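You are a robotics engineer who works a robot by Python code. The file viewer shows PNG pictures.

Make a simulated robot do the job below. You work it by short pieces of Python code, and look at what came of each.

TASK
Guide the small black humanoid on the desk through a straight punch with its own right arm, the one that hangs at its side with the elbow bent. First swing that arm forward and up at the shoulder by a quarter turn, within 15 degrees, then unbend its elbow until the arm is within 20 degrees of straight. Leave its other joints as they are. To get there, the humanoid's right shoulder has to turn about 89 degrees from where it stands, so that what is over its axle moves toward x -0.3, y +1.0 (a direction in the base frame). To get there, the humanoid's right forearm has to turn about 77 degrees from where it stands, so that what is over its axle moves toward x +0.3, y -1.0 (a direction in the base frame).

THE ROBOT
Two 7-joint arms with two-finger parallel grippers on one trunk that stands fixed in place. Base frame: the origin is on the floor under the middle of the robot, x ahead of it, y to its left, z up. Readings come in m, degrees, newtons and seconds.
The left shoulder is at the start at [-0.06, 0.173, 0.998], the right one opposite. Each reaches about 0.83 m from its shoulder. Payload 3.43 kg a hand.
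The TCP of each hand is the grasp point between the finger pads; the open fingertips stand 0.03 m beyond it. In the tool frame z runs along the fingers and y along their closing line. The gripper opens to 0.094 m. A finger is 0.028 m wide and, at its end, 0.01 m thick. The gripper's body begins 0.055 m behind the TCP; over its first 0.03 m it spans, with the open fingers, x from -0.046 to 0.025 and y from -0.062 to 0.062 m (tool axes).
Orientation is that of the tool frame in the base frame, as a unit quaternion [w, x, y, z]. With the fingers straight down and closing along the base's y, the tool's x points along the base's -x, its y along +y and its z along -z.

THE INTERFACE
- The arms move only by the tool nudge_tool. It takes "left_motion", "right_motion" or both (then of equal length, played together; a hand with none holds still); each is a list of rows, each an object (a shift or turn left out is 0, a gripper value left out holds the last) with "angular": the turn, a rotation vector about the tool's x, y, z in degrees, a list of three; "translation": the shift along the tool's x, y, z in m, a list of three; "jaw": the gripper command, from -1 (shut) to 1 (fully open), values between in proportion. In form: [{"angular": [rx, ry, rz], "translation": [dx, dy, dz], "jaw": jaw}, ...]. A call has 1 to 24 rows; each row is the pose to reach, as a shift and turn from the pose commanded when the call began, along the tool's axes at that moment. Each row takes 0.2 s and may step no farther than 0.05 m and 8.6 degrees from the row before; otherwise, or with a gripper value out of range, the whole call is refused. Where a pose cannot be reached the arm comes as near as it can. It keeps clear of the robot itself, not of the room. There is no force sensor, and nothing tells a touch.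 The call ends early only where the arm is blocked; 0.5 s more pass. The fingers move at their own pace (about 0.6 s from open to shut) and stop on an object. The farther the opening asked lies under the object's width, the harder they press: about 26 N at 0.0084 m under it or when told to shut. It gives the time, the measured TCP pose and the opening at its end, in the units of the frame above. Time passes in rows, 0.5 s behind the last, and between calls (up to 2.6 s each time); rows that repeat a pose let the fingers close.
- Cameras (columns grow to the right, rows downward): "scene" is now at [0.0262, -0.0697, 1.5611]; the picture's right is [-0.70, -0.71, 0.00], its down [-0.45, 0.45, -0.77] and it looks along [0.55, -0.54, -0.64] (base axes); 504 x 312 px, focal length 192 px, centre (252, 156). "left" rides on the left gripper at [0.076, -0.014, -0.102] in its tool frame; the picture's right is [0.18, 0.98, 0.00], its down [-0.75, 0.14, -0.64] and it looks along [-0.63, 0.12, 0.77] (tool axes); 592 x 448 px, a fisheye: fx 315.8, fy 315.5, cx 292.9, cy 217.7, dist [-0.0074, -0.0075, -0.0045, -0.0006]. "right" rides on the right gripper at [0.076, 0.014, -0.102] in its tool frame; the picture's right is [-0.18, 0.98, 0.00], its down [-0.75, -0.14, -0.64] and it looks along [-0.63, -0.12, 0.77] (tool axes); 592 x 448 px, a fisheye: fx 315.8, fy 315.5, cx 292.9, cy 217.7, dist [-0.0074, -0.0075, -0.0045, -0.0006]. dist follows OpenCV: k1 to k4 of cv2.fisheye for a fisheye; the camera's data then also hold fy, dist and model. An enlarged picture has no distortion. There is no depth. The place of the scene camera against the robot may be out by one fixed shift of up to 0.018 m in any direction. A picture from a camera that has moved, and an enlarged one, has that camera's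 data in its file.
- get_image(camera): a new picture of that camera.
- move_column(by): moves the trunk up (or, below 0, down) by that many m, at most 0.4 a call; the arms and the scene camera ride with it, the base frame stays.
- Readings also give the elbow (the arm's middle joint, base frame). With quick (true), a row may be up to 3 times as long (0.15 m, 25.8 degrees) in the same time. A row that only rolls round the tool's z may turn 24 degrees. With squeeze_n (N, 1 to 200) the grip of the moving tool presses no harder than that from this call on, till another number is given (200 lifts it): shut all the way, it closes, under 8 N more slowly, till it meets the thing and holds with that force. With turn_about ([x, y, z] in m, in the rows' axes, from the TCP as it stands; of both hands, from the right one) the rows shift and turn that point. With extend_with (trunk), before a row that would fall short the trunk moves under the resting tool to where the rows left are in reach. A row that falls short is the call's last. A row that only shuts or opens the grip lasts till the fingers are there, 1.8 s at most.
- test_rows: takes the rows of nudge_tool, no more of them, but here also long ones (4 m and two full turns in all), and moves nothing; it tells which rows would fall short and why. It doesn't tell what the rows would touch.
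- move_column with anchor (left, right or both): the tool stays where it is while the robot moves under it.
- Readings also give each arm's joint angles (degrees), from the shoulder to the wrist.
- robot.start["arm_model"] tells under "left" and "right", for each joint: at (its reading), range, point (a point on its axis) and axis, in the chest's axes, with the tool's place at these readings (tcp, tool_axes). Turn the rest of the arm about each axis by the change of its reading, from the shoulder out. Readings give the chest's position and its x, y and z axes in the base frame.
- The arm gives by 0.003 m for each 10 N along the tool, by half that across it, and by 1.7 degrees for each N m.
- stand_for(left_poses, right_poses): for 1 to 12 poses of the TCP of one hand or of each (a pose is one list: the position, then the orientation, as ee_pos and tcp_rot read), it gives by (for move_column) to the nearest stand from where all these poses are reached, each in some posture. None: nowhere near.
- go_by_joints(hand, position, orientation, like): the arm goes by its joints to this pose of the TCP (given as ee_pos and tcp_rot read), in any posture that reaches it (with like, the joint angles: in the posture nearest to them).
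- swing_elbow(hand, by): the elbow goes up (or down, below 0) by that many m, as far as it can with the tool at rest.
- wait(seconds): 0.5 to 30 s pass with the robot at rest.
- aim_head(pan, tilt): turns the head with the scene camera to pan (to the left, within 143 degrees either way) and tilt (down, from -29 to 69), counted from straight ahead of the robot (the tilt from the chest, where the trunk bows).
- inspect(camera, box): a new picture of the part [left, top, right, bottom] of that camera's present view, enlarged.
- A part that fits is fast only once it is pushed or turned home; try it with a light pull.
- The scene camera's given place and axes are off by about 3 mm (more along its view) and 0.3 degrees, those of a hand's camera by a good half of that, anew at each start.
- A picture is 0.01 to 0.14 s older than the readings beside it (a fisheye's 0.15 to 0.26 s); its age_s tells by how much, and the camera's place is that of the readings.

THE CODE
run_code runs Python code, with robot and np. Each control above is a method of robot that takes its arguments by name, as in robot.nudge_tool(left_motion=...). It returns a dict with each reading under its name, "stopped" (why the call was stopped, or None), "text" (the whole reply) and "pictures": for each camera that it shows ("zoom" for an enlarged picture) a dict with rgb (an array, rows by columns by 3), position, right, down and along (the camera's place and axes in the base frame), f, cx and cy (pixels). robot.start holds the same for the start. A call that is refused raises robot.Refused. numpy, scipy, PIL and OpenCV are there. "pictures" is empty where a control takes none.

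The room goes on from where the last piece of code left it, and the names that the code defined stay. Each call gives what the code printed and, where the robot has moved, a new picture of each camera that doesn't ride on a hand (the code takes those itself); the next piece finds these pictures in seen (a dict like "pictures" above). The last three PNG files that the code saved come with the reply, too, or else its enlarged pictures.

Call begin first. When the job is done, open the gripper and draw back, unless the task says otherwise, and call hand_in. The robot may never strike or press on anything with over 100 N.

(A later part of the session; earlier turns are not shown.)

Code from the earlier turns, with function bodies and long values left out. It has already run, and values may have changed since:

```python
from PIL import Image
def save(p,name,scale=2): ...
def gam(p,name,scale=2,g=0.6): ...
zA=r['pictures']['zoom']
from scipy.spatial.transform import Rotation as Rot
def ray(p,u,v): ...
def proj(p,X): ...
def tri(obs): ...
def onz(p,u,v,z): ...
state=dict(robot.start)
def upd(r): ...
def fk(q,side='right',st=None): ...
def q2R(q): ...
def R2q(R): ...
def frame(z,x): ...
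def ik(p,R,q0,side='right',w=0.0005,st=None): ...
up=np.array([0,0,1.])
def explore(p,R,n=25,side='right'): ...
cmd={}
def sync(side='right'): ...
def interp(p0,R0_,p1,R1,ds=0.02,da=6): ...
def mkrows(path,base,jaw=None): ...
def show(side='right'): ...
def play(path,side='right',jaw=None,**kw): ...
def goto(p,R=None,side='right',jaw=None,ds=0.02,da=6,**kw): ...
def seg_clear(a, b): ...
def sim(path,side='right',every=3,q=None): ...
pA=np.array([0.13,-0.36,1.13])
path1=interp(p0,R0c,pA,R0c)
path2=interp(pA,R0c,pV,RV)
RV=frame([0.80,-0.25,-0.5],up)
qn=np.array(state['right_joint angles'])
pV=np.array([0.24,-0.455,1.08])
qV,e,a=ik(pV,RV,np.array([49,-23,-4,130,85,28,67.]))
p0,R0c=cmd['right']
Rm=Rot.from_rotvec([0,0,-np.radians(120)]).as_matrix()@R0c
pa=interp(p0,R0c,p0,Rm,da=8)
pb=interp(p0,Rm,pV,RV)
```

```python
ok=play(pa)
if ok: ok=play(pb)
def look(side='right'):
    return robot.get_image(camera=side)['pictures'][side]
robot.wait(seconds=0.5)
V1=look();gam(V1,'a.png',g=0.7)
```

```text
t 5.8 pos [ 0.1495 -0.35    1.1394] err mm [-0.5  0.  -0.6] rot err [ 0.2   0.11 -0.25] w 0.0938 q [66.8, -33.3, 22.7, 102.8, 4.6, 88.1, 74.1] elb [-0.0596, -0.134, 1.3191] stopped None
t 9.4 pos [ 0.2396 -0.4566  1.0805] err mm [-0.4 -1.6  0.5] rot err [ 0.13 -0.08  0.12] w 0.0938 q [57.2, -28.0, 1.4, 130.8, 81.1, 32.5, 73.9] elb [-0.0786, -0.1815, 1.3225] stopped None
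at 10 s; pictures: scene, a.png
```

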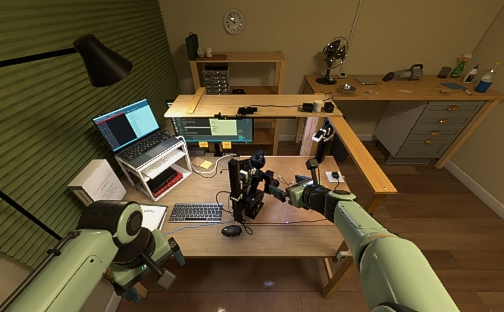

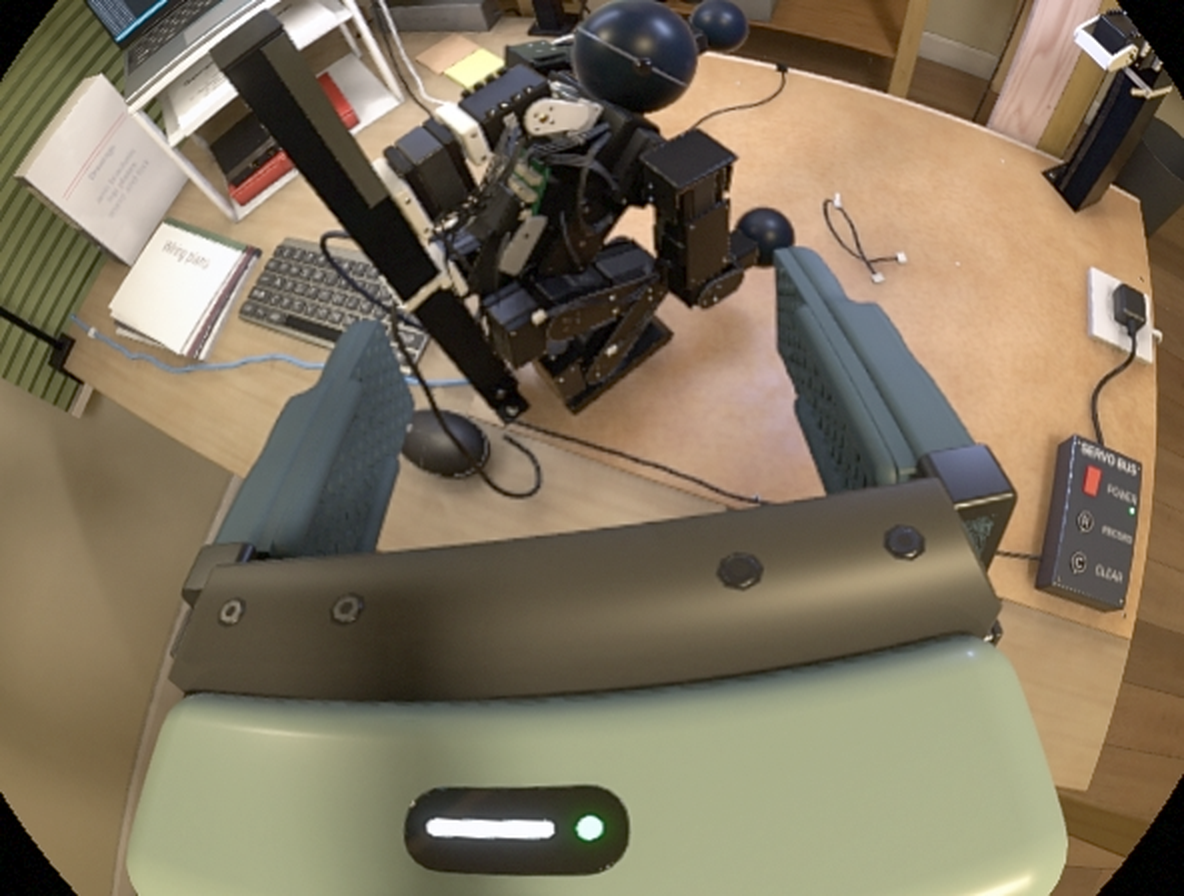

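```python
def zoom(cam,box): 
    r=robot.inspect(camera=cam,box=box);return r['pictures']['zoom']
Z1=zoom('right',[285,50,410,165]);gam(Z1,'a.png',g=0.55);print({k:(v if k!='rgb' else v.shape) for k,v in Z1.items()})
Z1b=zoom('right',[180,0,420,215]);gam(Z1b,'b.png',g=0.55)
```

```text
{'position': array([ 0.1884, -0.4546,  1.1965]), 'right': array([-0.382 , -0.9103, -0.159 ]), 'down': array([-0.853 ,  0.4136, -0.3182]), 'along': array([ 0.3555,  0.0141, -0.9346]), 'f': 1276.6, 'cx': 35.1, 'cy': 802.5, 'age_s': 0.189, 'rgb': (592, 592, 3)}
at 10 s; pictures: a.png, b.png
```

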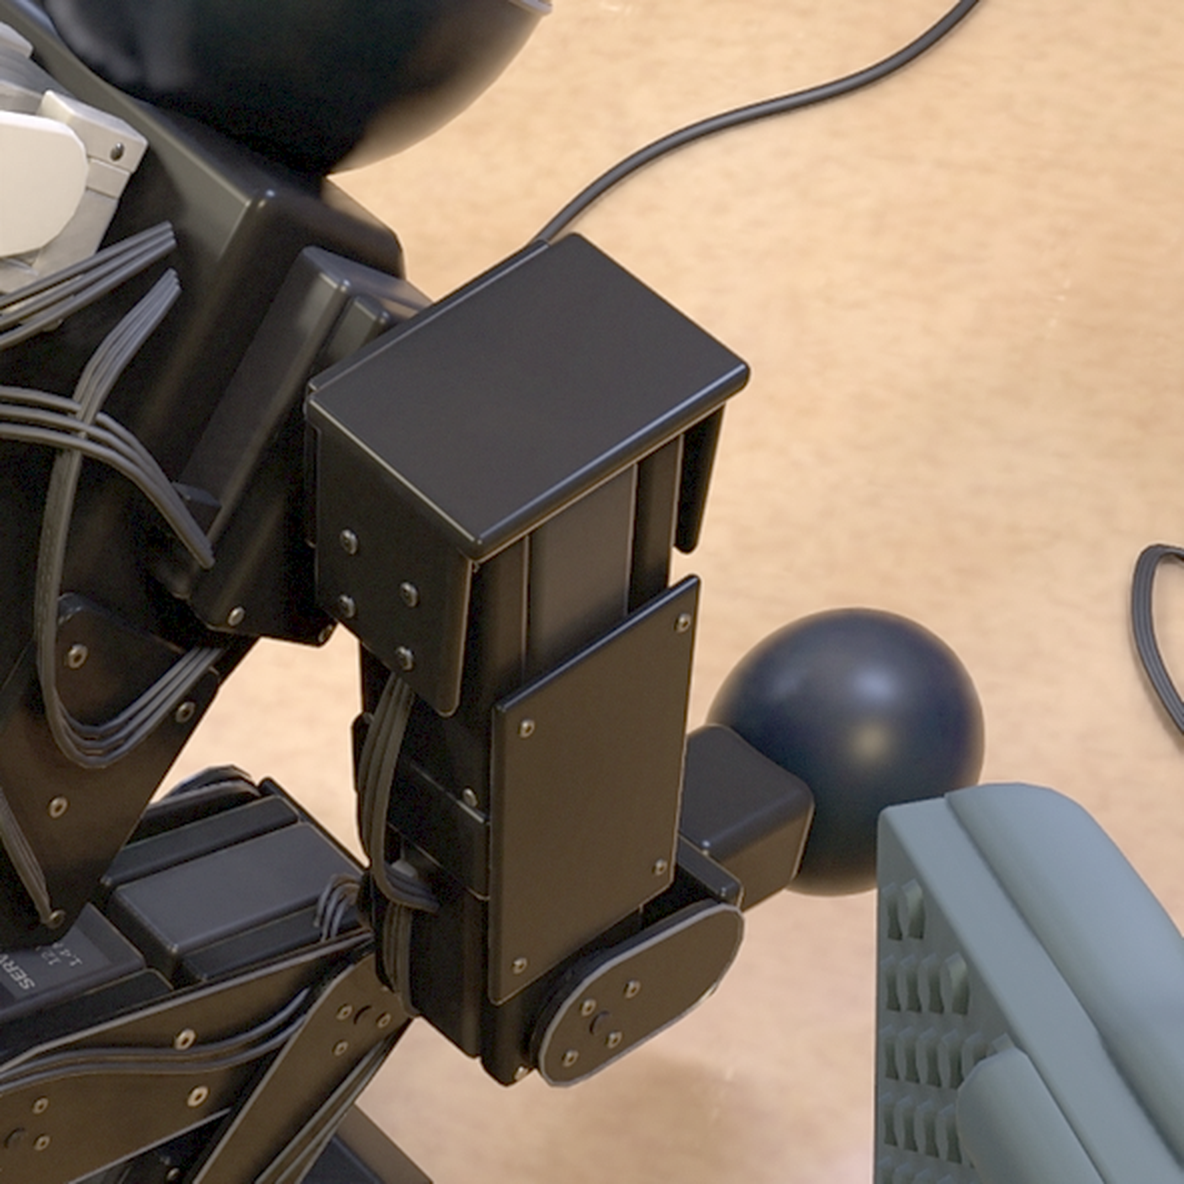

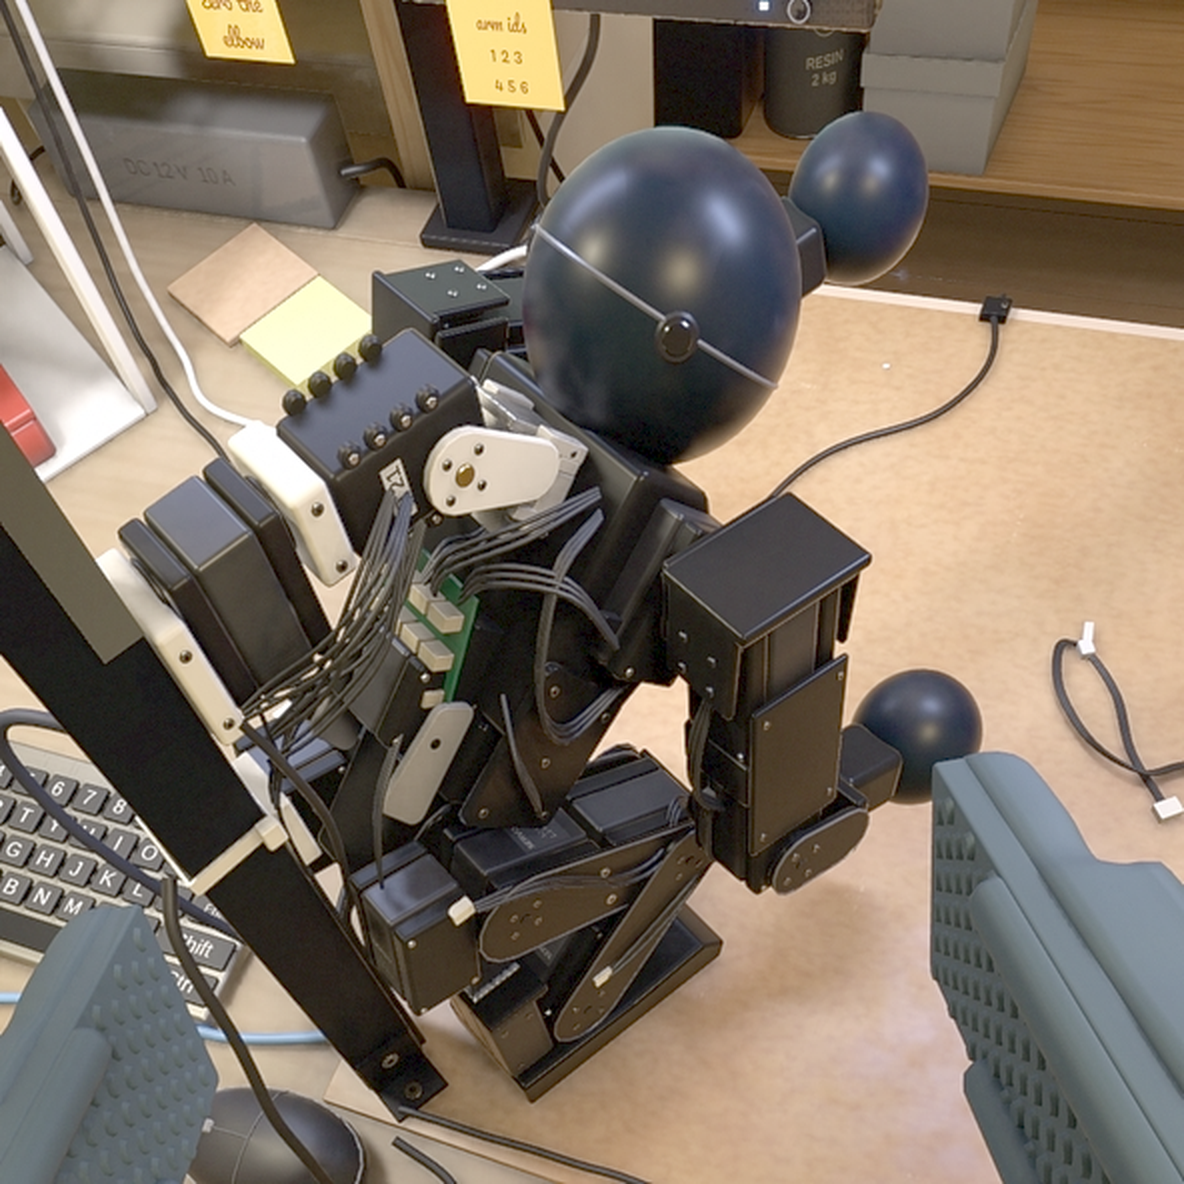

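```python
def T2(*obs): return tri([(p,u/2-0.25,v/2-0.25) for p,u,v in obs])
print('cap back-out',T2((Z1,478,548),(zA,641,344)))
print('cap front-out',T2((Z1,748,373),(zA,690,289)))
print('cap front-in',T2((Z1,577,236),(zA,614,262)))
print('cap back-in',T2((Z1,310,395),(zA,560,319)))
print('fist',T2((Z1,843,750),(zA,699,425)))
print('elbow',T2((Z1,601,1022),(zA,669,531)))
print('head',T2((Z1b,664,300),(zA,486,158)))
print('lfist',T2((Z1b,858,197),(zA,523,63)))
```

```text
cap back-out (array([ 0.3927, -0.5499,  0.9397]), [0.0029, 0.0029])
cap front-out (array([ 0.4059, -0.5941,  0.93  ]), [0.0017, 0.0017])
cap front-in (array([ 0.4386, -0.5865,  0.928 ]), [0.0011, 0.0011])
cap back-in (array([ 0.4278, -0.5432,  0.9345]), [0.0014, 0.0014])
fist (array([ 0.4188, -0.6292,  0.8153]), [0.0014, 0.0014])
elbow (array([ 0.382 , -0.5648,  0.8316]), [0.0013, 0.0013])
head (array([ 0.5011, -0.5779,  0.949 ]), [0.0011, 0.0011])
lfist (array([ 0.5784, -0.6835,  0.8926]), [0.0019, 0.0019])
at 10 s; pictures: none, as the robot has not moved
```

```python
S1=seen['scene']
for nm,(u,v) in dict(a=(376,194),b=(397,192),c=(327,118),d=(343,116)).items(): print(nm,onz(S1,u,v,1.12))
RV2=frame([0.86,-0.45,-0.15],[-0.45,-0.86,0.25]);pV2=np.array([0.295,-0.56,0.91])
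pth=interp(*cmd['right'],pV2,RV2)
sim(pth)
print(robot.test_rows(right_motion=mkrows(pth,cmd['right']))['text'])
Zs=zoom('scene',[290,100,430,260]);gam(Zs,'a.png',g=0.8)
```

```text
a [ 0.0271 -0.5771  1.12  ]
b [-0.0136 -0.6286  1.12  ]
c [ 0.3523 -0.8904  1.12  ]
d [ 0.3081 -0.9626  1.12  ]
0 [ 56. -25.  -0. 132.  89.  33.  70.] e0.000 elb [-0.07 -0.2   1.32] wr [ 0.07 -0.41  1.17] fore [0.16 0.15 0.51] hand [0.16 0.15 0.35]
3 [ 56. -16.  -3. 133. 109.  40.  63.] e0.000 elb [-0.04 -0.24  1.31] wr [ 0.08 -0.43  1.11] fore [0.14 0.13 0.49] hand [0.14 0.13 0.33]
6 [ 56.  -5.  -4. 133. 124.  50.  63.] e0.000 elb [-0.01 -0.29  1.3 ] wr [ 0.08 -0.45  1.06] fore [0.13 0.12 0.48] hand [0.13 0.12 0.32]
9 [ 56.   5.  -3. 131. 134.  59.  69.] e0.000 elb [ 0.02 -0.33  1.27] wr [ 0.09 -0.46  1.01] fore [0.12 0.13 0.47] hand [0.12 0.15 0.31]
12 [ 57.  15.  -1. 128. 143.  66.  77.] e0.000 elb [ 0.04 -0.37  1.23] wr [ 0.11 -0.46  0.96] fore [0.13 0.14 0.47] hand [0.13 0.19 0.31]
13 [ 57.  19.  -0. 126. 146.  68.  81.] e0.000 elb [ 0.05 -0.38  1.22] wr [ 0.12 -0.47  0.94] fore [0.13 0.14 0.47] hand [0.13 0.2  0.31]
every row is in reach
at 10 s; pictures: scene, a.png
```

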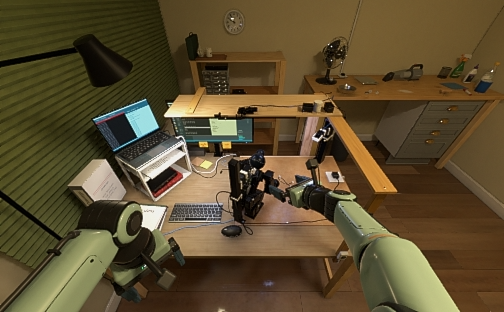

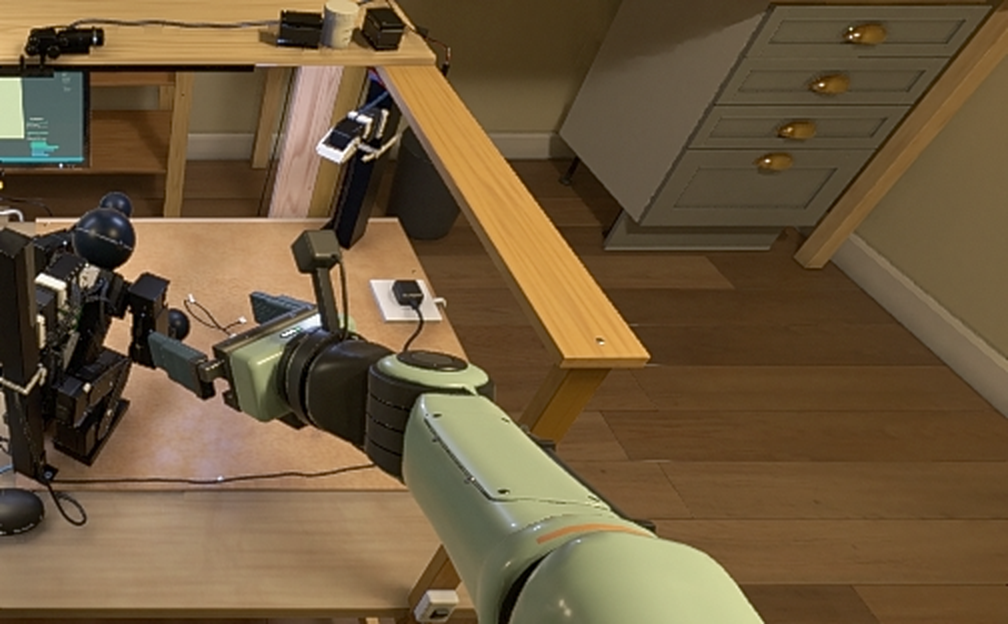

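```python
ok=play(pth)
upd(robot.wait(seconds=0.5))
V2=look();gam(V2,'a.png',g=0.7)
def zoom_at(side,V,X,half):
    u,v=proj(V,X);b=[max(0,int(u-half)),max(0,int(v-half)),min(592,int(u+half)),min(448,int(v+half))]
    return zoom(side,b)
Z2=zoom_at('right',V2,[0.40,-0.585,0.87],115);gam(Z2,'b.png',g=0.55)
```

```text
t 13.2 pos [ 0.2949 -0.5615  0.9094] err mm [-0.1 -1.5 -0.6] rot err [-0.34  0.03 -0.11] w 0.0938 q [53.9, 18.9, -4.2, 125.9, 146.6, 68.6, 81.5] elb [0.0543, -0.3789, 1.2228] stopped None
at 14 s; pictures: scene, a.png, b.png
```

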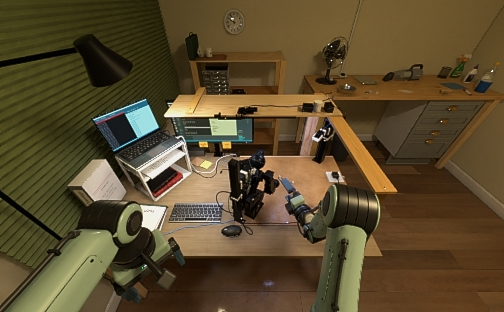

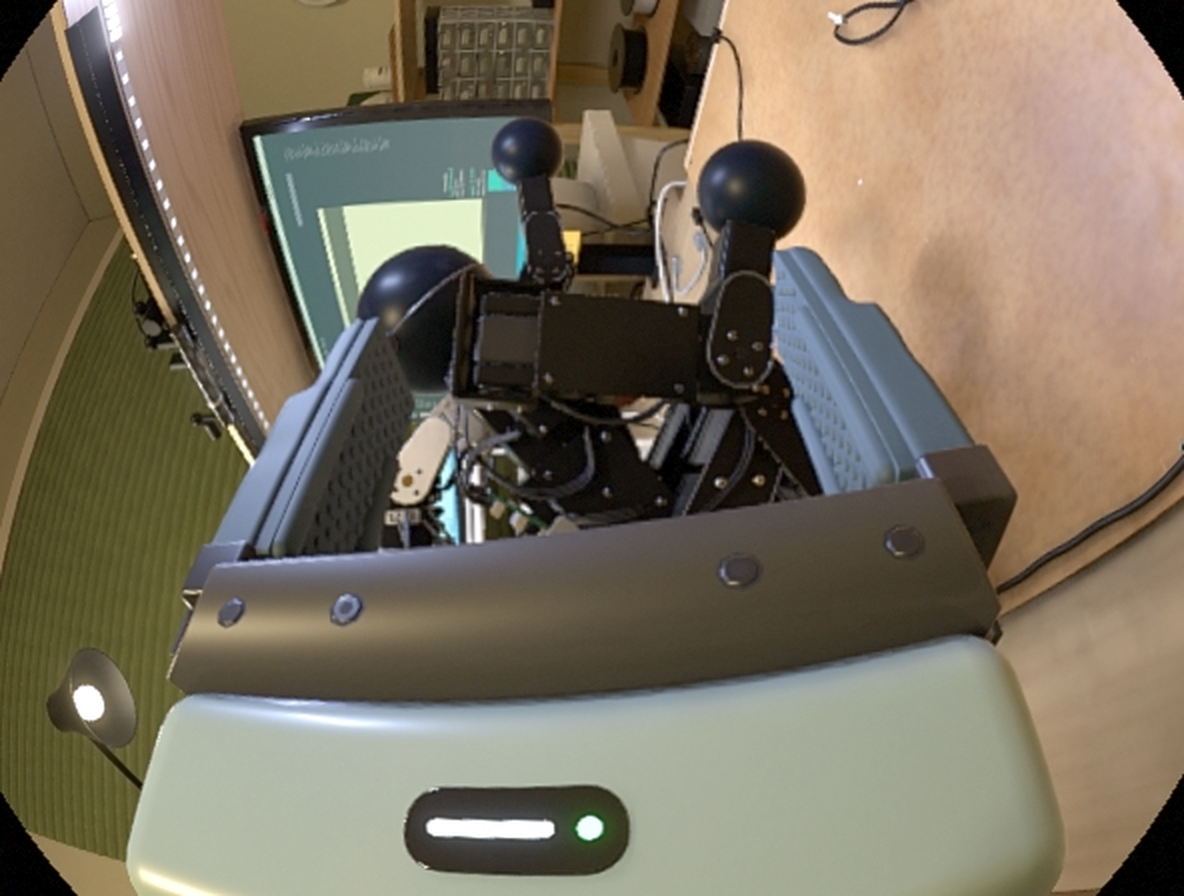

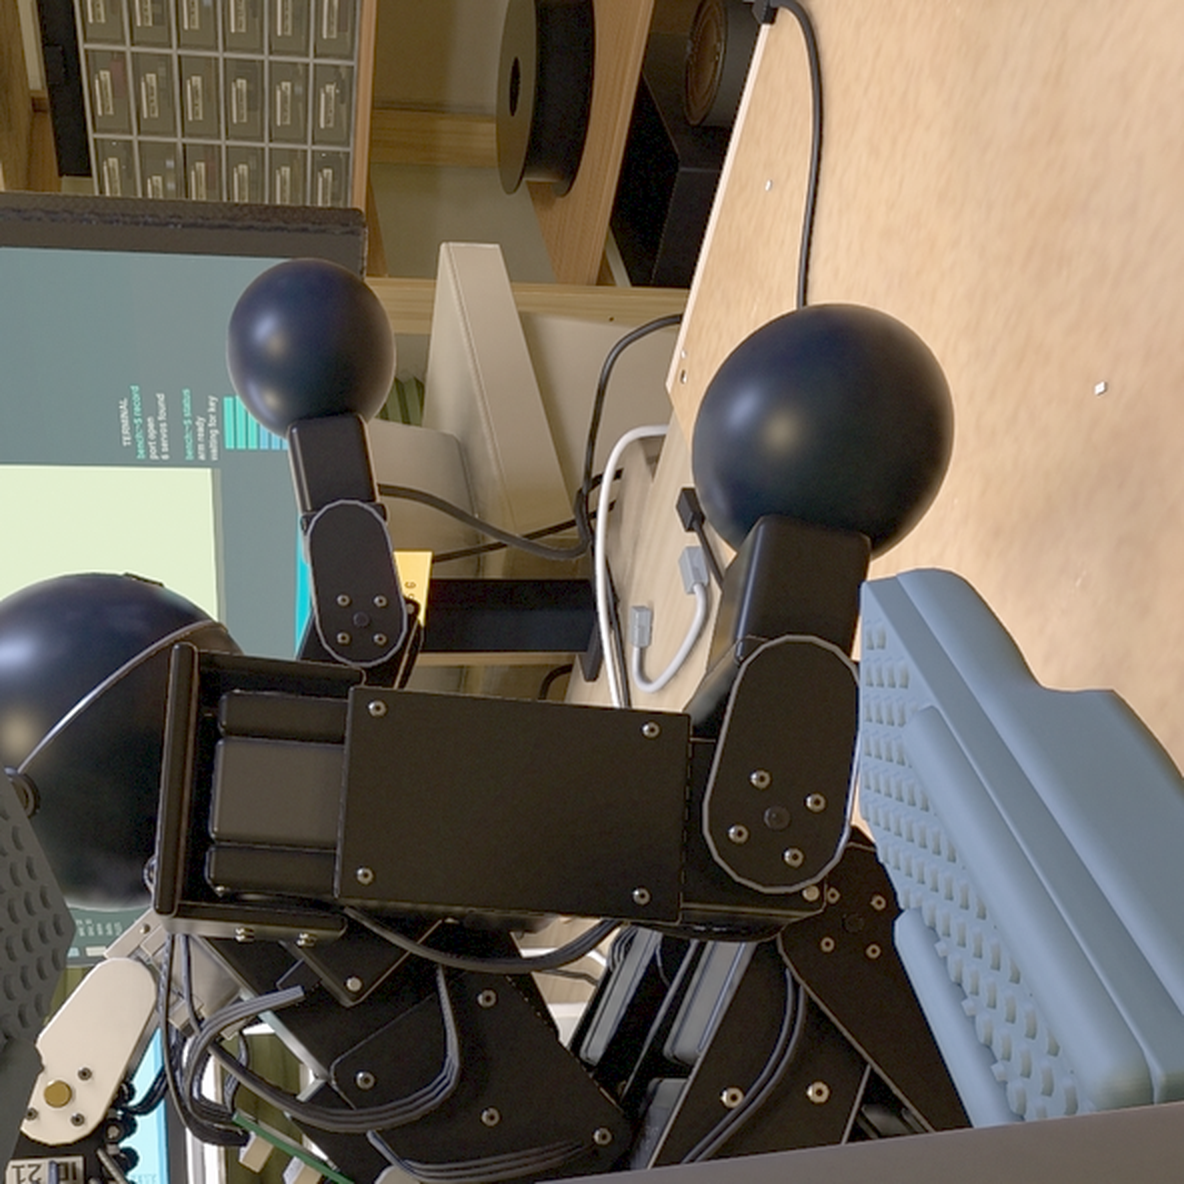

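```python
F={}
obs=dict(
 pl_tb=((527,727),(365,876)), pl_tf=((683,622),(377,708)), pl_bb=((519,964),(641,896)), pl_bf=((660,867),(651,730)),
 hub=((601,1022),(777,818)), e1=((588,1006),(738,833)), e2=((632,988),(760,778)), e3=((614,1039),(815,802)), e4=((570,1057),(793,856)),
 fist=((843,750),(824,436)), cap_bo=((478,548),(163,912)), cap_fo=((745,373),(183,648)),
 rs_to=((408,594),(243,934)), rs_bo=((404,657),(307,939)), body1=((236,615),(353,984)), body2=((76,656),(365,1080)), body3=((185,711),(488,998)), body4=((58,805),(490,1116)),knee=((363,1017),(852,922)))
for k,(a,b) in obs.items():
    X,e=T2((Z1,*a),(Z2,*b));F[k]=X;print(k,X,e)
print('lfist',T2((Z1b,858,197),(Z2,312,347)))
d1=(F['pl_tf']-F['pl_tb']+F['pl_bf']-F['pl_bb'])/2;d2=(F['pl_bb']-F['pl_tb']+F['pl_bf']-F['pl_tf'])/2
print(d1,np.linalg.norm(d1),d2,np.linalg.norm(d2))
n=np.cross(d1,d2);print(n/np.linalg.norm(n), d1/np.linalg.norm(d1),d2/np.linalg.norm(d2))
print(F['cap_fo']-F['cap_bo'])
```

```text
pl_tb [ 0.3862 -0.5538  0.9059] [0.0002, 0.0002]
pl_tf [ 0.3934 -0.5807  0.9025] [0.0003, 0.0003]
pl_bb [ 0.3799 -0.5499  0.8605] [0.0002, 0.0002]
pl_bf [ 0.3869 -0.5767  0.8572] [0.0003, 0.0003]
hub [ 0.3769 -0.5626  0.8385] [0.0002, 0.0002]
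e1 [ 0.3769 -0.5602  0.8451] [0.0003, 0.0003]
e2 [ 0.3789 -0.5689  0.8409] [0.0003, 0.0003]
e3 [ 0.3766 -0.565   0.8321] [0.0003, 0.0003]
e4 [ 0.3748 -0.5564  0.8363] [0.0003, 0.0003]
fist [ 0.4176 -0.6293  0.8147] [0.0004, 0.0004]
cap_bo [ 0.3898 -0.5486  0.9391] [0.0, 0.0]
cap_fo [ 0.4011 -0.5908  0.9339] [0.0002, 0.0002]
rs_to [ 0.3981 -0.5428  0.926 ] [0.0002, 0.0002]
rs_bo [ 0.3978 -0.5416  0.9151] [0.0002, 0.0002]
body1 [ 0.4236 -0.5277  0.9047] [0.0002, 0.0002]
body2 [ 0.4309 -0.5059  0.902 ] [0.0002, 0.0002]
body3 [ 0.435  -0.5211  0.8753] [0.0002, 0.0002]
body4 [ 0.4284 -0.4974  0.8763] [0.0002, 0.0002]
knee [ 0.4152 -0.5376  0.8046] [0.0004, 0.0004]
lfist (array([ 0.5701, -0.6784,  0.8975]), [0.0006, 0.0006])
[ 0.0071 -0.0269 -0.0034] 0.02801413810249493 [-0.0064  0.004  -0.0454] 0.04598653725823823
[ 0.9569  0.2682 -0.1114] [ 0.2547 -0.9593 -0.122 ] [-0.139   0.0861 -0.9865]
[ 0.0114 -0.0422 -0.0052]
at 14 s; pictures: none, as the robot has not moved
```

```python
def onplane(p,u,v,X0,n,half=True):
    o,d=ray(p,u/2-0.25,v/2-0.25);return o+d*((X0-o)@n)/(d@n)
fA=d1/np.linalg.norm(d1)+0.0
f2=(F['cap_fo']-F['cap_bo']);f2/=np.linalg.norm(f2);print(fA,f2)
fA=(fA+f2)/2;fA/=np.linalg.norm(fA)
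cb=onplane(Z1,310,395,F['cap_bo'],fA);cf=onplane(Z1,577,236,F['cap_fo'],fA)
for a,b in((cb,F['cap_bo']),(cf,F['cap_fo'])):
    print(a,a-b,np.linalg.norm(a-b),(a-b)/np.linalg.norm(a-b))
X0=(F['rs_to']+F['rs_bo'])/2
sc=np.array([onplane(Z1,u,v,X0,fA) for u,v in[(348,541),(408,594),(346,605),(404,657)]]);print(sc,sc.mean(0))
print(sc[0]-sc[1],sc[2]-sc[3])
# fist radius
o,dc=ray(Z1,843/2,750/2);_,de=ray(Z1,984/2,748/2);print('r fist',np.linalg.norm(F['fist']-o)*np.linalg.norm(np.cross(dc,de)))
o,dc=ray(Z2,824/2,436/2);_,de=ray(Z2,954/2,430/2);print('r fist',np.linalg.norm(F['fist']-o)*np.linalg.norm(np.cross(dc,de)))
capmid=(F['cap_fo']+F['cap_bo'])/2
S=sc.mean(0)+fA*((capmid-sc.mean(0))@fA);print('S',S)
uA=d2/np.linalg.norm(d2);uA-=fA*(uA@fA);uA/=np.linalg.norm(uA);nA=np.cross(fA,uA);print(fA,uA,nA)
B=np.array([fA,uA,nA])
for k in F: print(k,((B@(F[k]-S))*1000).round(1))
```

```text
[ 0.2547 -0.9593 -0.122 ] [ 0.2581 -0.9588 -0.1185]
[ 0.4208 -0.5404  0.9401] [0.0311 0.0082 0.001 ] 0.032161520286864455 [0.9666 0.2544 0.0322]
[ 0.4316 -0.5827  0.9341] [0.0305 0.0081 0.0002] 0.031559173464691656 [0.9663 0.2574 0.0069]
[[ 0.4099 -0.5397  0.9256]
 [ 0.3983 -0.5428  0.9256]
 [ 0.4094 -0.5385  0.9147]
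 [ 0.3979 -0.5415  0.9148]] [ 0.4039 -0.5406  0.9202]
[ 0.0115  0.0031 -0.0001] [ 0.0115  0.0031 -0.0001]
r fist 0.022765797220443664
r fist 0.022715835723429334
S [ 0.41   -0.5634  0.9173]
[ 0.2564 -0.9591 -0.1202] [-0.1391  0.0865 -0.9865] [ 0.9565  0.2696 -0.1112]
pl_tb [-13.9  15.4 -18.9]
pl_tf [ 14.1  15.4 -18.8]
pl_bb [-13.9  61.4 -18.8]
pl_bf [ 14.1  61.4 -18.9]
hub [  0.2  82.4 -22.6]
e1 [ -2.9  76.1 -22.7]
e2 [  6.5  79.3 -22.7]
e3 [  3.2  88.6 -22.8]
e4 [ -6.   85.5 -22.7]
fist [77.5 94.4  1. ]
cap_bo [-22.  -17.4 -17.7]
cap_fo [ 22.  -17.5 -17.7]
rs_to [-23.8  -5.2  -6.7]
rs_bo [-23.8   5.8  -5.5]
body1 [-29.2  13.7  24. ]
body2 [-48.   17.2  37.2]
body3 [-29.1  41.6  40. ]
body4 [-53.7  43.6  40. ]
knee [ -9.8 112.7  24.5]
at 14 s; pictures: none, as the robot has not moved
```

```python
aS=np.array([fA[1]*-1,fA[0],0]);aS/=np.linalg.norm(aS);print(aS)
def swing(deg): # humanoid shoulder forward-up
    return Rot.from_rotvec(-aS*np.radians(deg)).as_matrix()
print('check',swing(89)@uA, swing(10)@up)
def grasp1(beta,u_tip=0.052,n_tip=0.006):
    b=np.radians(beta);z=nA*np.cos(b)+uA*np.sin(b);x=-uA*np.cos(b)+nA*np.sin(b)
    return S+uA*u_tip+nA*n_tip-0.03*z,frame(z,x)
for beta in(0,12,25):
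    pg,Rg=grasp1(beta);pp=pg-0.05*Rg[:,2]
    print('beta',beta,pg,Rg[:,2])
    P=interp(*cmd['right'],pp,Rg)+interp(pp,Rg,pg,Rg)
    n0=len(P)
    P+=[(S+swing(d)@(pg-S),swing(d)@Rg) for d in np.linspace(5,89,12)]
    P+=[(P[-1][0]-0.05*P[-1][1][:,2],P[-1][1])]
    print(n0);sim(P,every=4)
```

```text
[0.9661 0.2583 0.    ]
check [ 0.146  -0.9798 -0.1367] [-0.0448  0.1678  0.9848]
beta 0 [ 0.3798 -0.5654  0.8687] [ 0.9565  0.2696 -0.1112]
18
0 [ 54.  21.  -5. 124. 143.  71.  79.] e0.000 elb [ 0.06 -0.39  1.21] wr [ 0.11 -0.47  0.93] fore [0.12 0.13 0.47] hand [0.12 0.2  0.31]
4 [ 56.  28.  -9. 115. 129.  80.  67.] e0.000 elb [ 0.07 -0.41  1.18] wr [ 0.11 -0.52  0.91] fore [0.09 0.12 0.45] hand [0.09 0.21 0.31]
8 [ 56.  34. -12. 103. 117.  85.  57.] e0.000 elb [ 0.08 -0.42  1.15] wr [ 0.11 -0.57  0.89] fore [0.07 0.11 0.42] hand [0.07 0.21 0.31]
12 [ 55.  39. -16.  90. 105.  87.  47.] e0.000 elb [ 0.08 -0.43  1.13] wr [ 0.13 -0.61  0.89] fore [0.07 0.1  0.39] hand [0.08 0.21 0.31]
16 [ 51.  42. -16.  82. 102.  85.  44.] e0.000 elb [ 0.1  -0.43  1.11] wr [ 0.17 -0.63  0.89] fore [0.1  0.12 0.36] hand [0.12 0.21 0.3 ]
20 [ 50.  44. -17.  77. 105.  82.  26.] e0.000 elb [ 0.11 -0.43  1.1 ] wr [ 0.19 -0.63  0.89] fore [0.11 0.13 0.34] hand [0.14 0.22 0.28]
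24 [ 50.  45. -18.  74. 109.  82.  -2.] e0.000 elb [ 0.11 -0.43  1.1 ] wr [ 0.19 -0.64  0.9 ] fore [0.11 0.13 0.33] hand [0.15 0.21 0.26]
28 [ 49.  45. -20.  72. 112.  83. -30.] e0.000 elb [ 0.11 -0.43  1.1 ] wr [ 0.19 -0.65  0.91] fore [0.11 0.13 0.32] hand [0.15 0.2  0.24]
30 [ 53.  42. -22.  77. 111.  89. -40.] e0.000 elb [ 0.09 -0.44  1.11] wr [ 0.14 -0.66  0.91] fore [0.08 0.1  0.34] hand [0.12 0.19 0.25]
beta 12 [ 0.3813 -0.5658  0.8748] [ 0.9067  0.2817 -0.3139]
18
0 [ 54.  20.  -5. 124. 142.  70.  79.] e0.000 elb [ 0.06 -0.38  1.22] wr [ 0.11 -0.48  0.94] fore [0.12 0.13 0.46] hand [0.12 0.2  0.31]
4 [ 55.  25.  -9. 114. 125.  75.  70.] e0.000 elb [ 0.06 -0.4   1.19] wr [ 0.11 -0.52  0.92] fore [0.09 0.11 0.44] hand [0.09 0.19 0.3 ]
8 [ 55.  29. -13. 103. 110.  77.  61.] e0.000 elb [ 0.07 -0.41  1.17] wr [ 0.12 -0.57  0.93] fore [0.07 0.1  0.4 ] hand [0.07 0.18 0.3 ]
12 [ 54.  33. -16.  90.  96.  78.  54.] e0.000 elb [ 0.08 -0.42  1.16] wr [ 0.14 -0.62  0.94] fore [0.07 0.09 0.35] hand [0.09 0.16 0.29]
16 [ 50.  36. -17.  81.  91.  75.  51.] e0.000 elb [ 0.1  -0.42  1.14] wr [ 0.18 -0.63  0.94] fore [0.11 0.11 0.32] hand [0.14 0.16 0.29]
20 [ 48.  37. -16.  83.  97.  69.  29.] e0.000 elb [ 0.1  -0.41  1.14] wr [ 0.19 -0.62  0.94] fore [0.12 0.12 0.32] hand [0.15 0.18 0.28]
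24 [ 47.  36. -16.  85. 109.  67.  -6.] e0.000 elb [ 0.1  -0.41  1.14] wr [ 0.19 -0.61  0.93] fore [0.12 0.13 0.33] hand [0.14 0.18 0.26]
28 [ 47.  37. -17.  87. 119.  72. -40.] e0.000 elb [ 0.11 -0.41  1.14] wr [ 0.19 -0.6   0.92] fore [0.12 0.13 0.34] hand [0.14 0.19 0.24]
30 [ 50.  34. -19.  94. 119.  80. -51.] e0.000 elb [ 0.09 -0.41  1.16] wr [ 0.14 -0.6   0.92] fore [0.08 0.11 0.37] hand [0.09 0.18 0.26]
beta 25 [ 0.3842 -0.5657  0.8809] [ 0.8081  0.2809 -0.5177]
19
0 [ 54.  20.  -5. 124. 141.  69.  80.] e0.000 elb [ 0.05 -0.38  1.22] wr [ 0.11 -0.48  0.94] fore [0.12 0.13 0.46] hand [0.12 0.2  0.31]
4 [ 55.  22.  -9. 114. 122.  69.  73.] e0.000 elb [ 0.06 -0.39  1.21] wr [ 0.11 -0.53  0.94] fore [0.09 0.11 0.43] hand [0.09 0.17 0.3 ]
8 [ 54.  25. -12. 102. 104.  69.  69.] e0.000 elb [ 0.06 -0.4   1.19] wr [ 0.12 -0.58  0.96] fore [0.07 0.09 0.38] hand [0.08 0.15 0.29]
12 [ 52.  27. -15.  90.  87.  69.  66.] e0.000 elb [ 0.07 -0.4   1.18] wr [ 0.15 -0.62  0.99] fore [0.08 0.09 0.33] hand [0.11 0.12 0.28]
16 [ 48.  31. -17.  79.  76.  68.  63.] e0.000 elb [ 0.09 -0.4   1.17] wr [ 0.19 -0.63  1.  ] fore [0.11 0.1  0.28] hand [0.15 0.11 0.27]
20 [ 45.  31. -16.  82.  82.  58.  48.] e0.000 elb [ 0.1  -0.4   1.17] wr [ 0.21 -0.61  0.99] fore [0.13 0.12 0.29] hand [0.17 0.15 0.27]
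24 [ 44.  28. -14.  92. 105.  49.   2.] e0.000 elb [ 0.09 -0.39  1.18] wr [ 0.21 -0.58  0.97] fore [0.14 0.14 0.32] hand [0.16 0.17 0.26]
28 [ 42.  30. -16.  98. 129.  57. -43.] e0.000 elb [ 0.1  -0.39  1.18] wr [ 0.2  -0.55  0.94] fore [0.15 0.15 0.35] hand [0.15 0.2  0.24]
31 [ 44.  28. -18. 108. 134.  72. -62.] e0.000 elb [ 0.09 -0.39  1.19] wr [ 0.15 -0.53  0.93] fore [0.11 0.14 0.4 ] hand [0.11 0.2  0.26]
at 14 s; pictures: none, as the robot has not moved
```

```python
def loc(X): return ((B@(np.array(X)-S))*1000).round(1)
for nm,(a,b) in dict(br=((737,890),(742,648)),fa=((808,790),(765,520)),capf=((688,548),(362,672)),capb=((452,712),(345,928)),pl=((695,578),(351,688)),pl2=((672,885),(690,714))).items():
    X,e=T2((Z1,*a),(Z2,*b));print(nm,loc(X),e)
pg,Rg=grasp1(20,0.049,0.006)
tip=pg+0.03*Rg[:,2]
Rw=Rot.from_rotvec(np.radians(20)*uA).as_matrix()@Rg
print(Rg[:,2],Rw[:,2])
tipw=tip-0.04*nA-0.008*uA-0.004*fA
pw=tipw-0.03*Rw[:,2]
P1=interp(*cmd['right'],pw,Rw,ds=0.012,da=5);P2=interp(pw,Rw,pg,Rg,ds=0.005,da=2.5)
sim(P1+P2,every=2)
def fingers(p,R,w):
    out=[]
    for sy in(-1,1):
        for (x,y,z) in[(-.014,w/2,.03),(.014,w/2,.03),(-.014,w/2+.01,.03),(.014,w/2+.01,.03)]:
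            out.append(p+R@np.array([x,sy*y,z]))
    return np.array(out)
for p,R in (P1+P2)[::3]+[P2[-1]]:
    L=np.array([loc(x) for x in fingers(p,R,0.08)]);print(L[0],L[1],L[4],L[5])
```

```text
br [ 28.7  75.2 -21.6] [0.0, 0.0]
fa [ 55.8  81.  -10.3] [0.0001, 0.0001]
capf [ 22.1  12.4 -11.2] [0.0006, 0.0006]
capb [-21.8  12.3 -12.4] [0.0002, 0.0002]
pl [ 17.4  10.9 -17.3] [0.0005, 0.0005]
pl2 [ 17.4  67.9 -18.6] [0.0003, 0.0003]
[ 0.8513  0.283  -0.4419] [ 0.8795 -0.0406 -0.4742]
0 [ 54.  19.  -5. 125. 144.  68.  79.] e0.000 elb [ 0.05 -0.38  1.22] wr [ 0.12 -0.47  0.94] fore [0.13 0.14 0.46] hand [0.13 0.2  0.31]
2 [ 53.  20.  -6. 122. 138.  67.  74.] e0.000 elb [ 0.06 -0.38  1.22] wr [ 0.12 -0.49  0.94] fore [0.12 0.13 0.45] hand [0.12 0.19 0.31]
4 [ 53.  20.  -8. 120. 132.  66.  69.] e0.000 elb [ 0.06 -0.38  1.22] wr [ 0.12 -0.5   0.95] fore [0.11 0.12 0.44] hand [0.11 0.18 0.3 ]
6 [ 52.  21.  -9. 117. 127.  64.  64.] e0.000 elb [ 0.06 -0.38  1.21] wr [ 0.12 -0.51  0.95] fore [0.1  0.12 0.43] hand [0.1  0.18 0.3 ]
8 [ 51.  21. -10. 114. 122.  62.  60.] e0.000 elb [ 0.06 -0.38  1.21] wr [ 0.13 -0.52  0.96] fore [0.1  0.12 0.42] hand [0.1  0.17 0.3 ]
10 [ 50.  21. -12. 111. 116.  59.  56.] e0.000 elb [ 0.06 -0.38  1.21] wr [ 0.13 -0.53  0.96] fore [0.1  0.11 0.4 ] hand [0.1  0.16 0.3 ]
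12 [ 49.  21. -13. 108. 111.  56.  52.] e0.000 elb [ 0.06 -0.38  1.21] wr [ 0.14 -0.54  0.97] fore [0.1  0.11 0.39] hand [0.1  0.15 0.3 ]
14 [ 48.  21. -14. 105. 105.  53.  49.] e0.000 elb [ 0.07 -0.38  1.21] wr [ 0.15 -0.55  0.98] fore [0.11 0.12 0.37] hand [0.11 0.15 0.29]
16 [ 46.  21. -14. 103. 100.  50.  46.] e0.000 elb [ 0.07 -0.38  1.21] wr [ 0.16 -0.56  0.99] fore [0.12 0.12 0.36] hand [0.12 0.14 0.29]
18 [ 47.  24. -14.  98.  95.  54.  49.] e0.000 elb [ 0.08 -0.39  1.2 ] wr [ 0.17 -0.57  0.99] fore [0.12 0.12 0.34] hand [0.12 0.14 0.29]
20 [ 47.  26. -14.  93.  91.  57.  52.] e0.000 elb [ 0.08 -0.39  1.19] wr [ 0.18 -0.59  0.98] fore [0.12 0.12 0.33] hand [0.13 0.14 0.29]
22 [ 47.  29. -15.  88.  87.  61.  55.] e0.000 elb [ 0.09 -0.4   1.18] wr [ 0.19 -0.6   0.98] fore [0.12 0.12 0.31] hand [0.14 0.14 0.28]
24 [ 48.  33. -14.  82.  84.  65.  58.] e0.000 elb [ 0.1  -0.41  1.16] wr [ 0.2  -0.62  0.97] fore [0.12 0.12 0.3 ] hand [0.16 0.15 0.28]
25 [ 48.  34. -14.  79.  82.  67.  59.] e0.000 elb [ 0.1  -0.41  1.15] wr [ 0.21 -0.62  0.97] fore [0.12 0.12 0.29] hand [0.16 0.15 0.28]
[-31.2  -9.3 -65.5] [-11.4 -18.6 -82.9] [-10.8  66.1 -82.7] [   9.1   56.8 -100.1]
[-37.2  -0.  -52.7] [-17.9 -15.3 -66. ] [ -2.4  67.  -79.1] [ 16.9  51.7 -92.5]
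[-41.9  11.2 -42.2] [-24.6  -9.  -50.7] [  6.1  66.2 -74.8] [ 23.5  45.9 -83.3]
[-45.   23.8 -34.2] [-30.8  -0.1 -37.4] [ 14.6  63.9 -69.5] [ 28.8  40.  -72.7]
[-45.8  37.  -28.7] [-35.9  10.9 -26.5] [ 22.6  60.3 -63. ] [ 32.6  34.3 -60.8]
[-44.3  50.  -25.4] [-39.3  23.5 -18.1] [ 29.8  55.8 -55.1] [ 34.8  29.3 -47.7]
[-42.9  55.9 -18.7] [-40.3  29.6  -9.5] [ 34.2  55.9 -40.2] [ 36.8  29.6 -30.9]
[-42.   58.6  -9.9] [-40.5  32.3  -0.4] [ 37.1  58.6 -22.3] [ 38.6  32.3 -12.8]
[-40.6  61.3  -1.5] [-40.2  35.    8.1] [39.4 61.3 -4.6] [39.7 35.   5. ]
[-40.   62.2   1.2] [-40.   35.8  10.8] [40.  62.2  1.2] [40.  35.8 10.8]
at 14 s; pictures: none, as the robot has not moved
```

```python
ok=play(P1,jaw=0.7)
upd(robot.wait(seconds=0.5))
V3=look();gam(V3,'a.png',g=0.6)
Z3=zoom_at('right',V3,S+0.045*uA+0.01*fA,150)
from PIL import ImageDraw
def overlay(p,pts,name,g=0.55,scale=2):
    a=(255*(p['rgb']/255.)**g).astype(np.uint8);im=Image.fromarray(a);im=im.resize((im.width*scale,im.height*scale),Image.LANCZOS)
    d=ImageDraw.Draw(im)
    for X in pts:
        u,v=(proj(p,X)+0.25)*scale;d.ellipse([u-3,v-3,u+3,v+3],outline=(255,0,0))
    im.save(name)
overlay(Z3,list(F.values())+list(fingers(np.array(state['right_ee_pos']),q2R(state['right_tcp_rot']),state['right_grip_width'])),'b.png')
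```

```text
t 17.6 pos [ 0.3439 -0.565   0.895 ] err mm [-0.4 -1.  -0.4] rot err [ 0.13 -0.08 -0.01] w 0.08 q [46.1, 21.1, -14.4, 102.5, 99.7, 50.3, 46.1] elb [0.0697, -0.38, 1.2113] stopped None
at 18 s; pictures: scene, a.png, b.png
```

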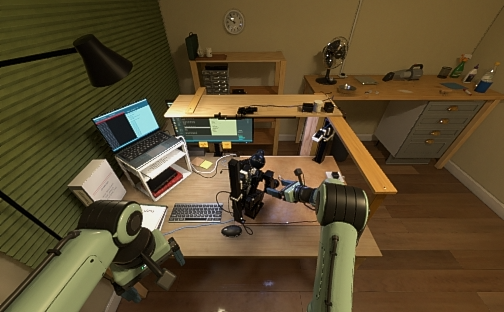

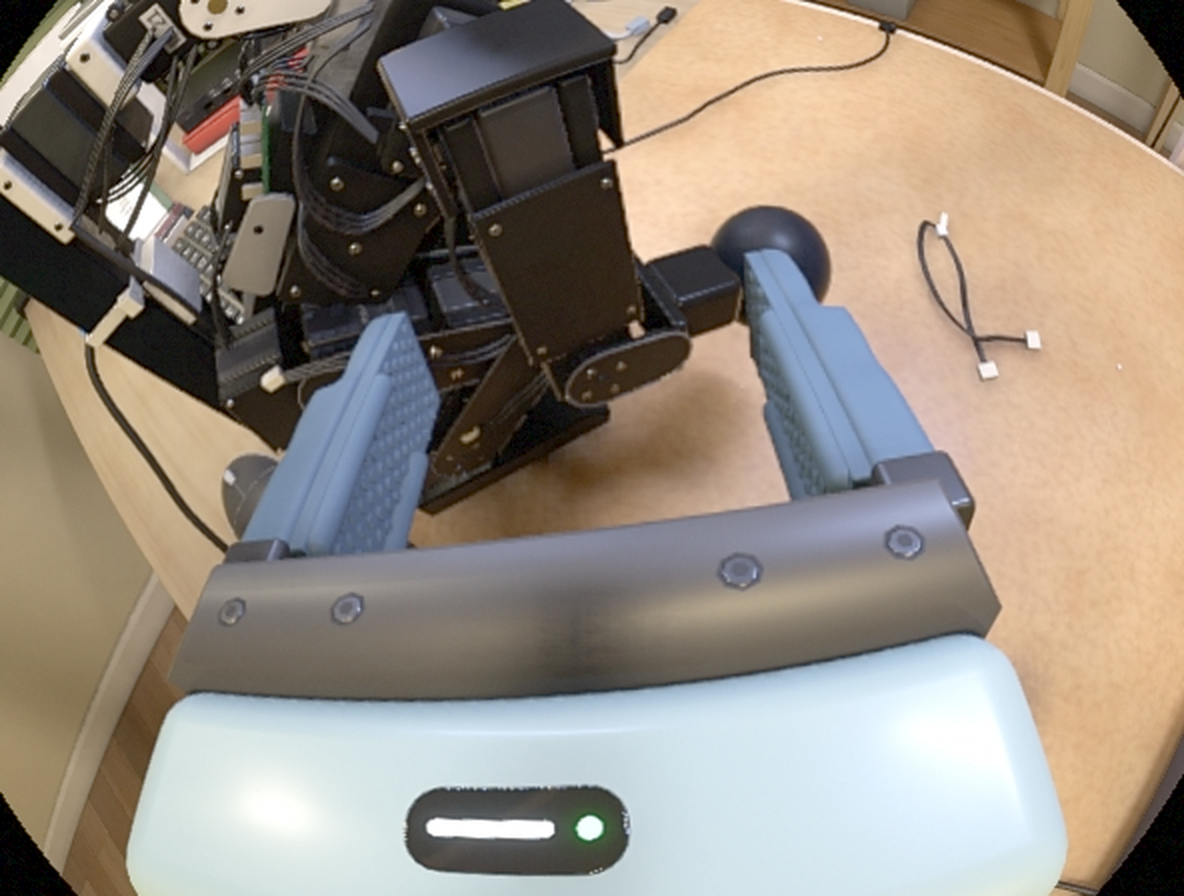

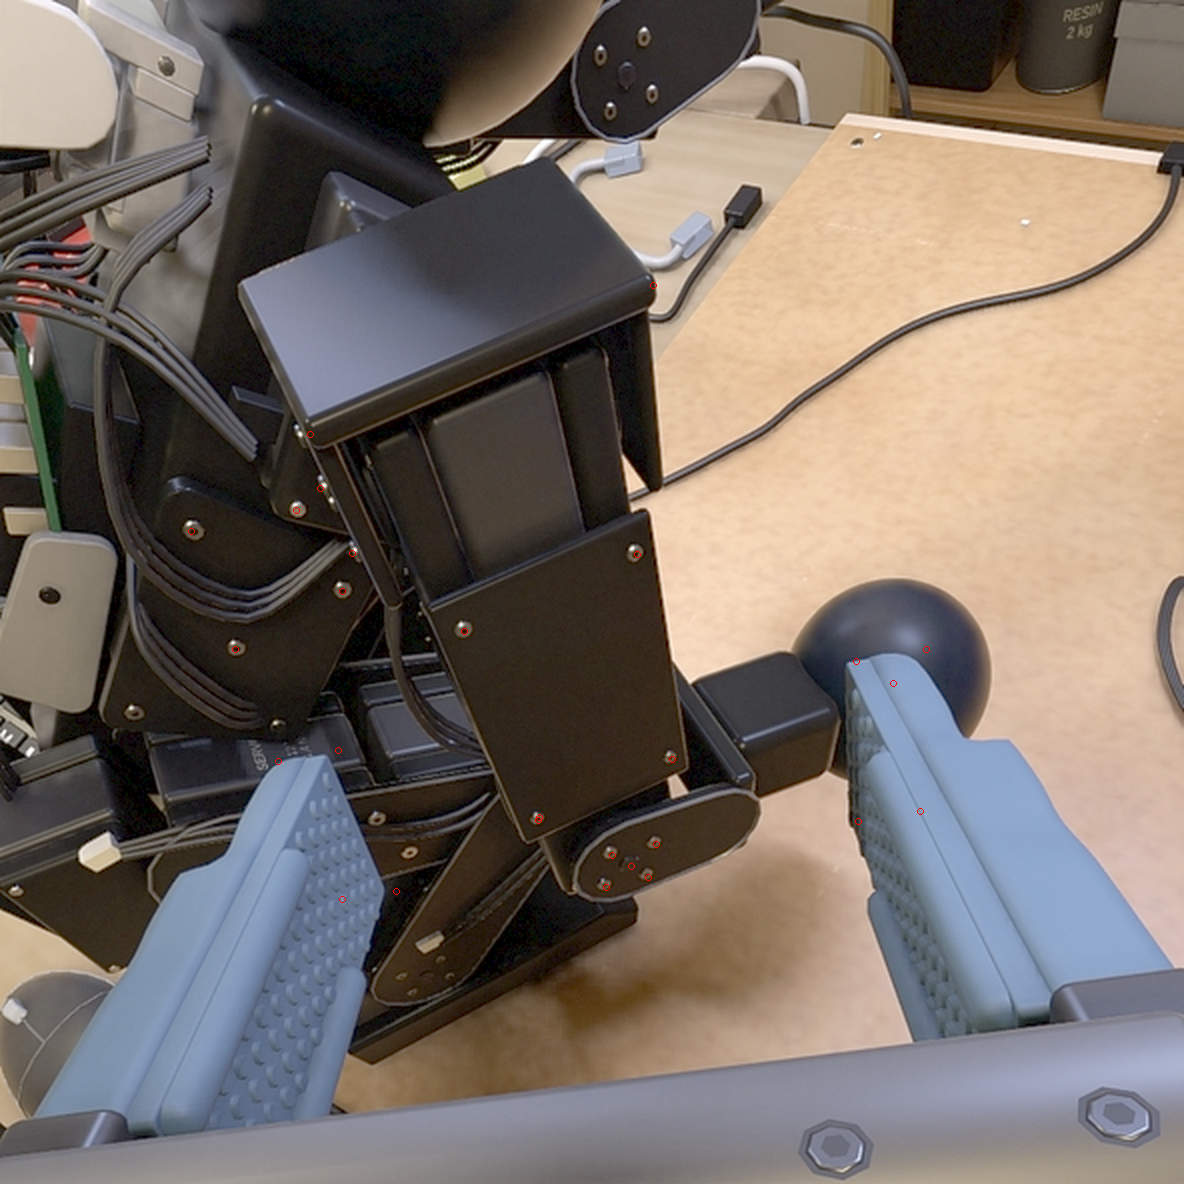

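```python
ok=play(P2,jaw=0.5)
upd(robot.wait(seconds=0.5))
V4=look();gam(V4,'a.png',g=0.6)
Z4=zoom_at('right',V4,S+0.04*uA+0.005*fA,170)
overlay(Z4,list(F.values()),'b.png')
```

```text
t 20.3 pos [ 0.3833 -0.5673  0.8819] err mm [-0.  -1.3  0.3] rot err [-0.15  0.07  0.18] w 0.071 q [48.3, 34.5, -14.1, 78.6, 82.0, 66.8, 58.8] elb [0.0994, -0.4095, 1.1535] stopped None
at 21 s; pictures: scene, a.png, b.png
```

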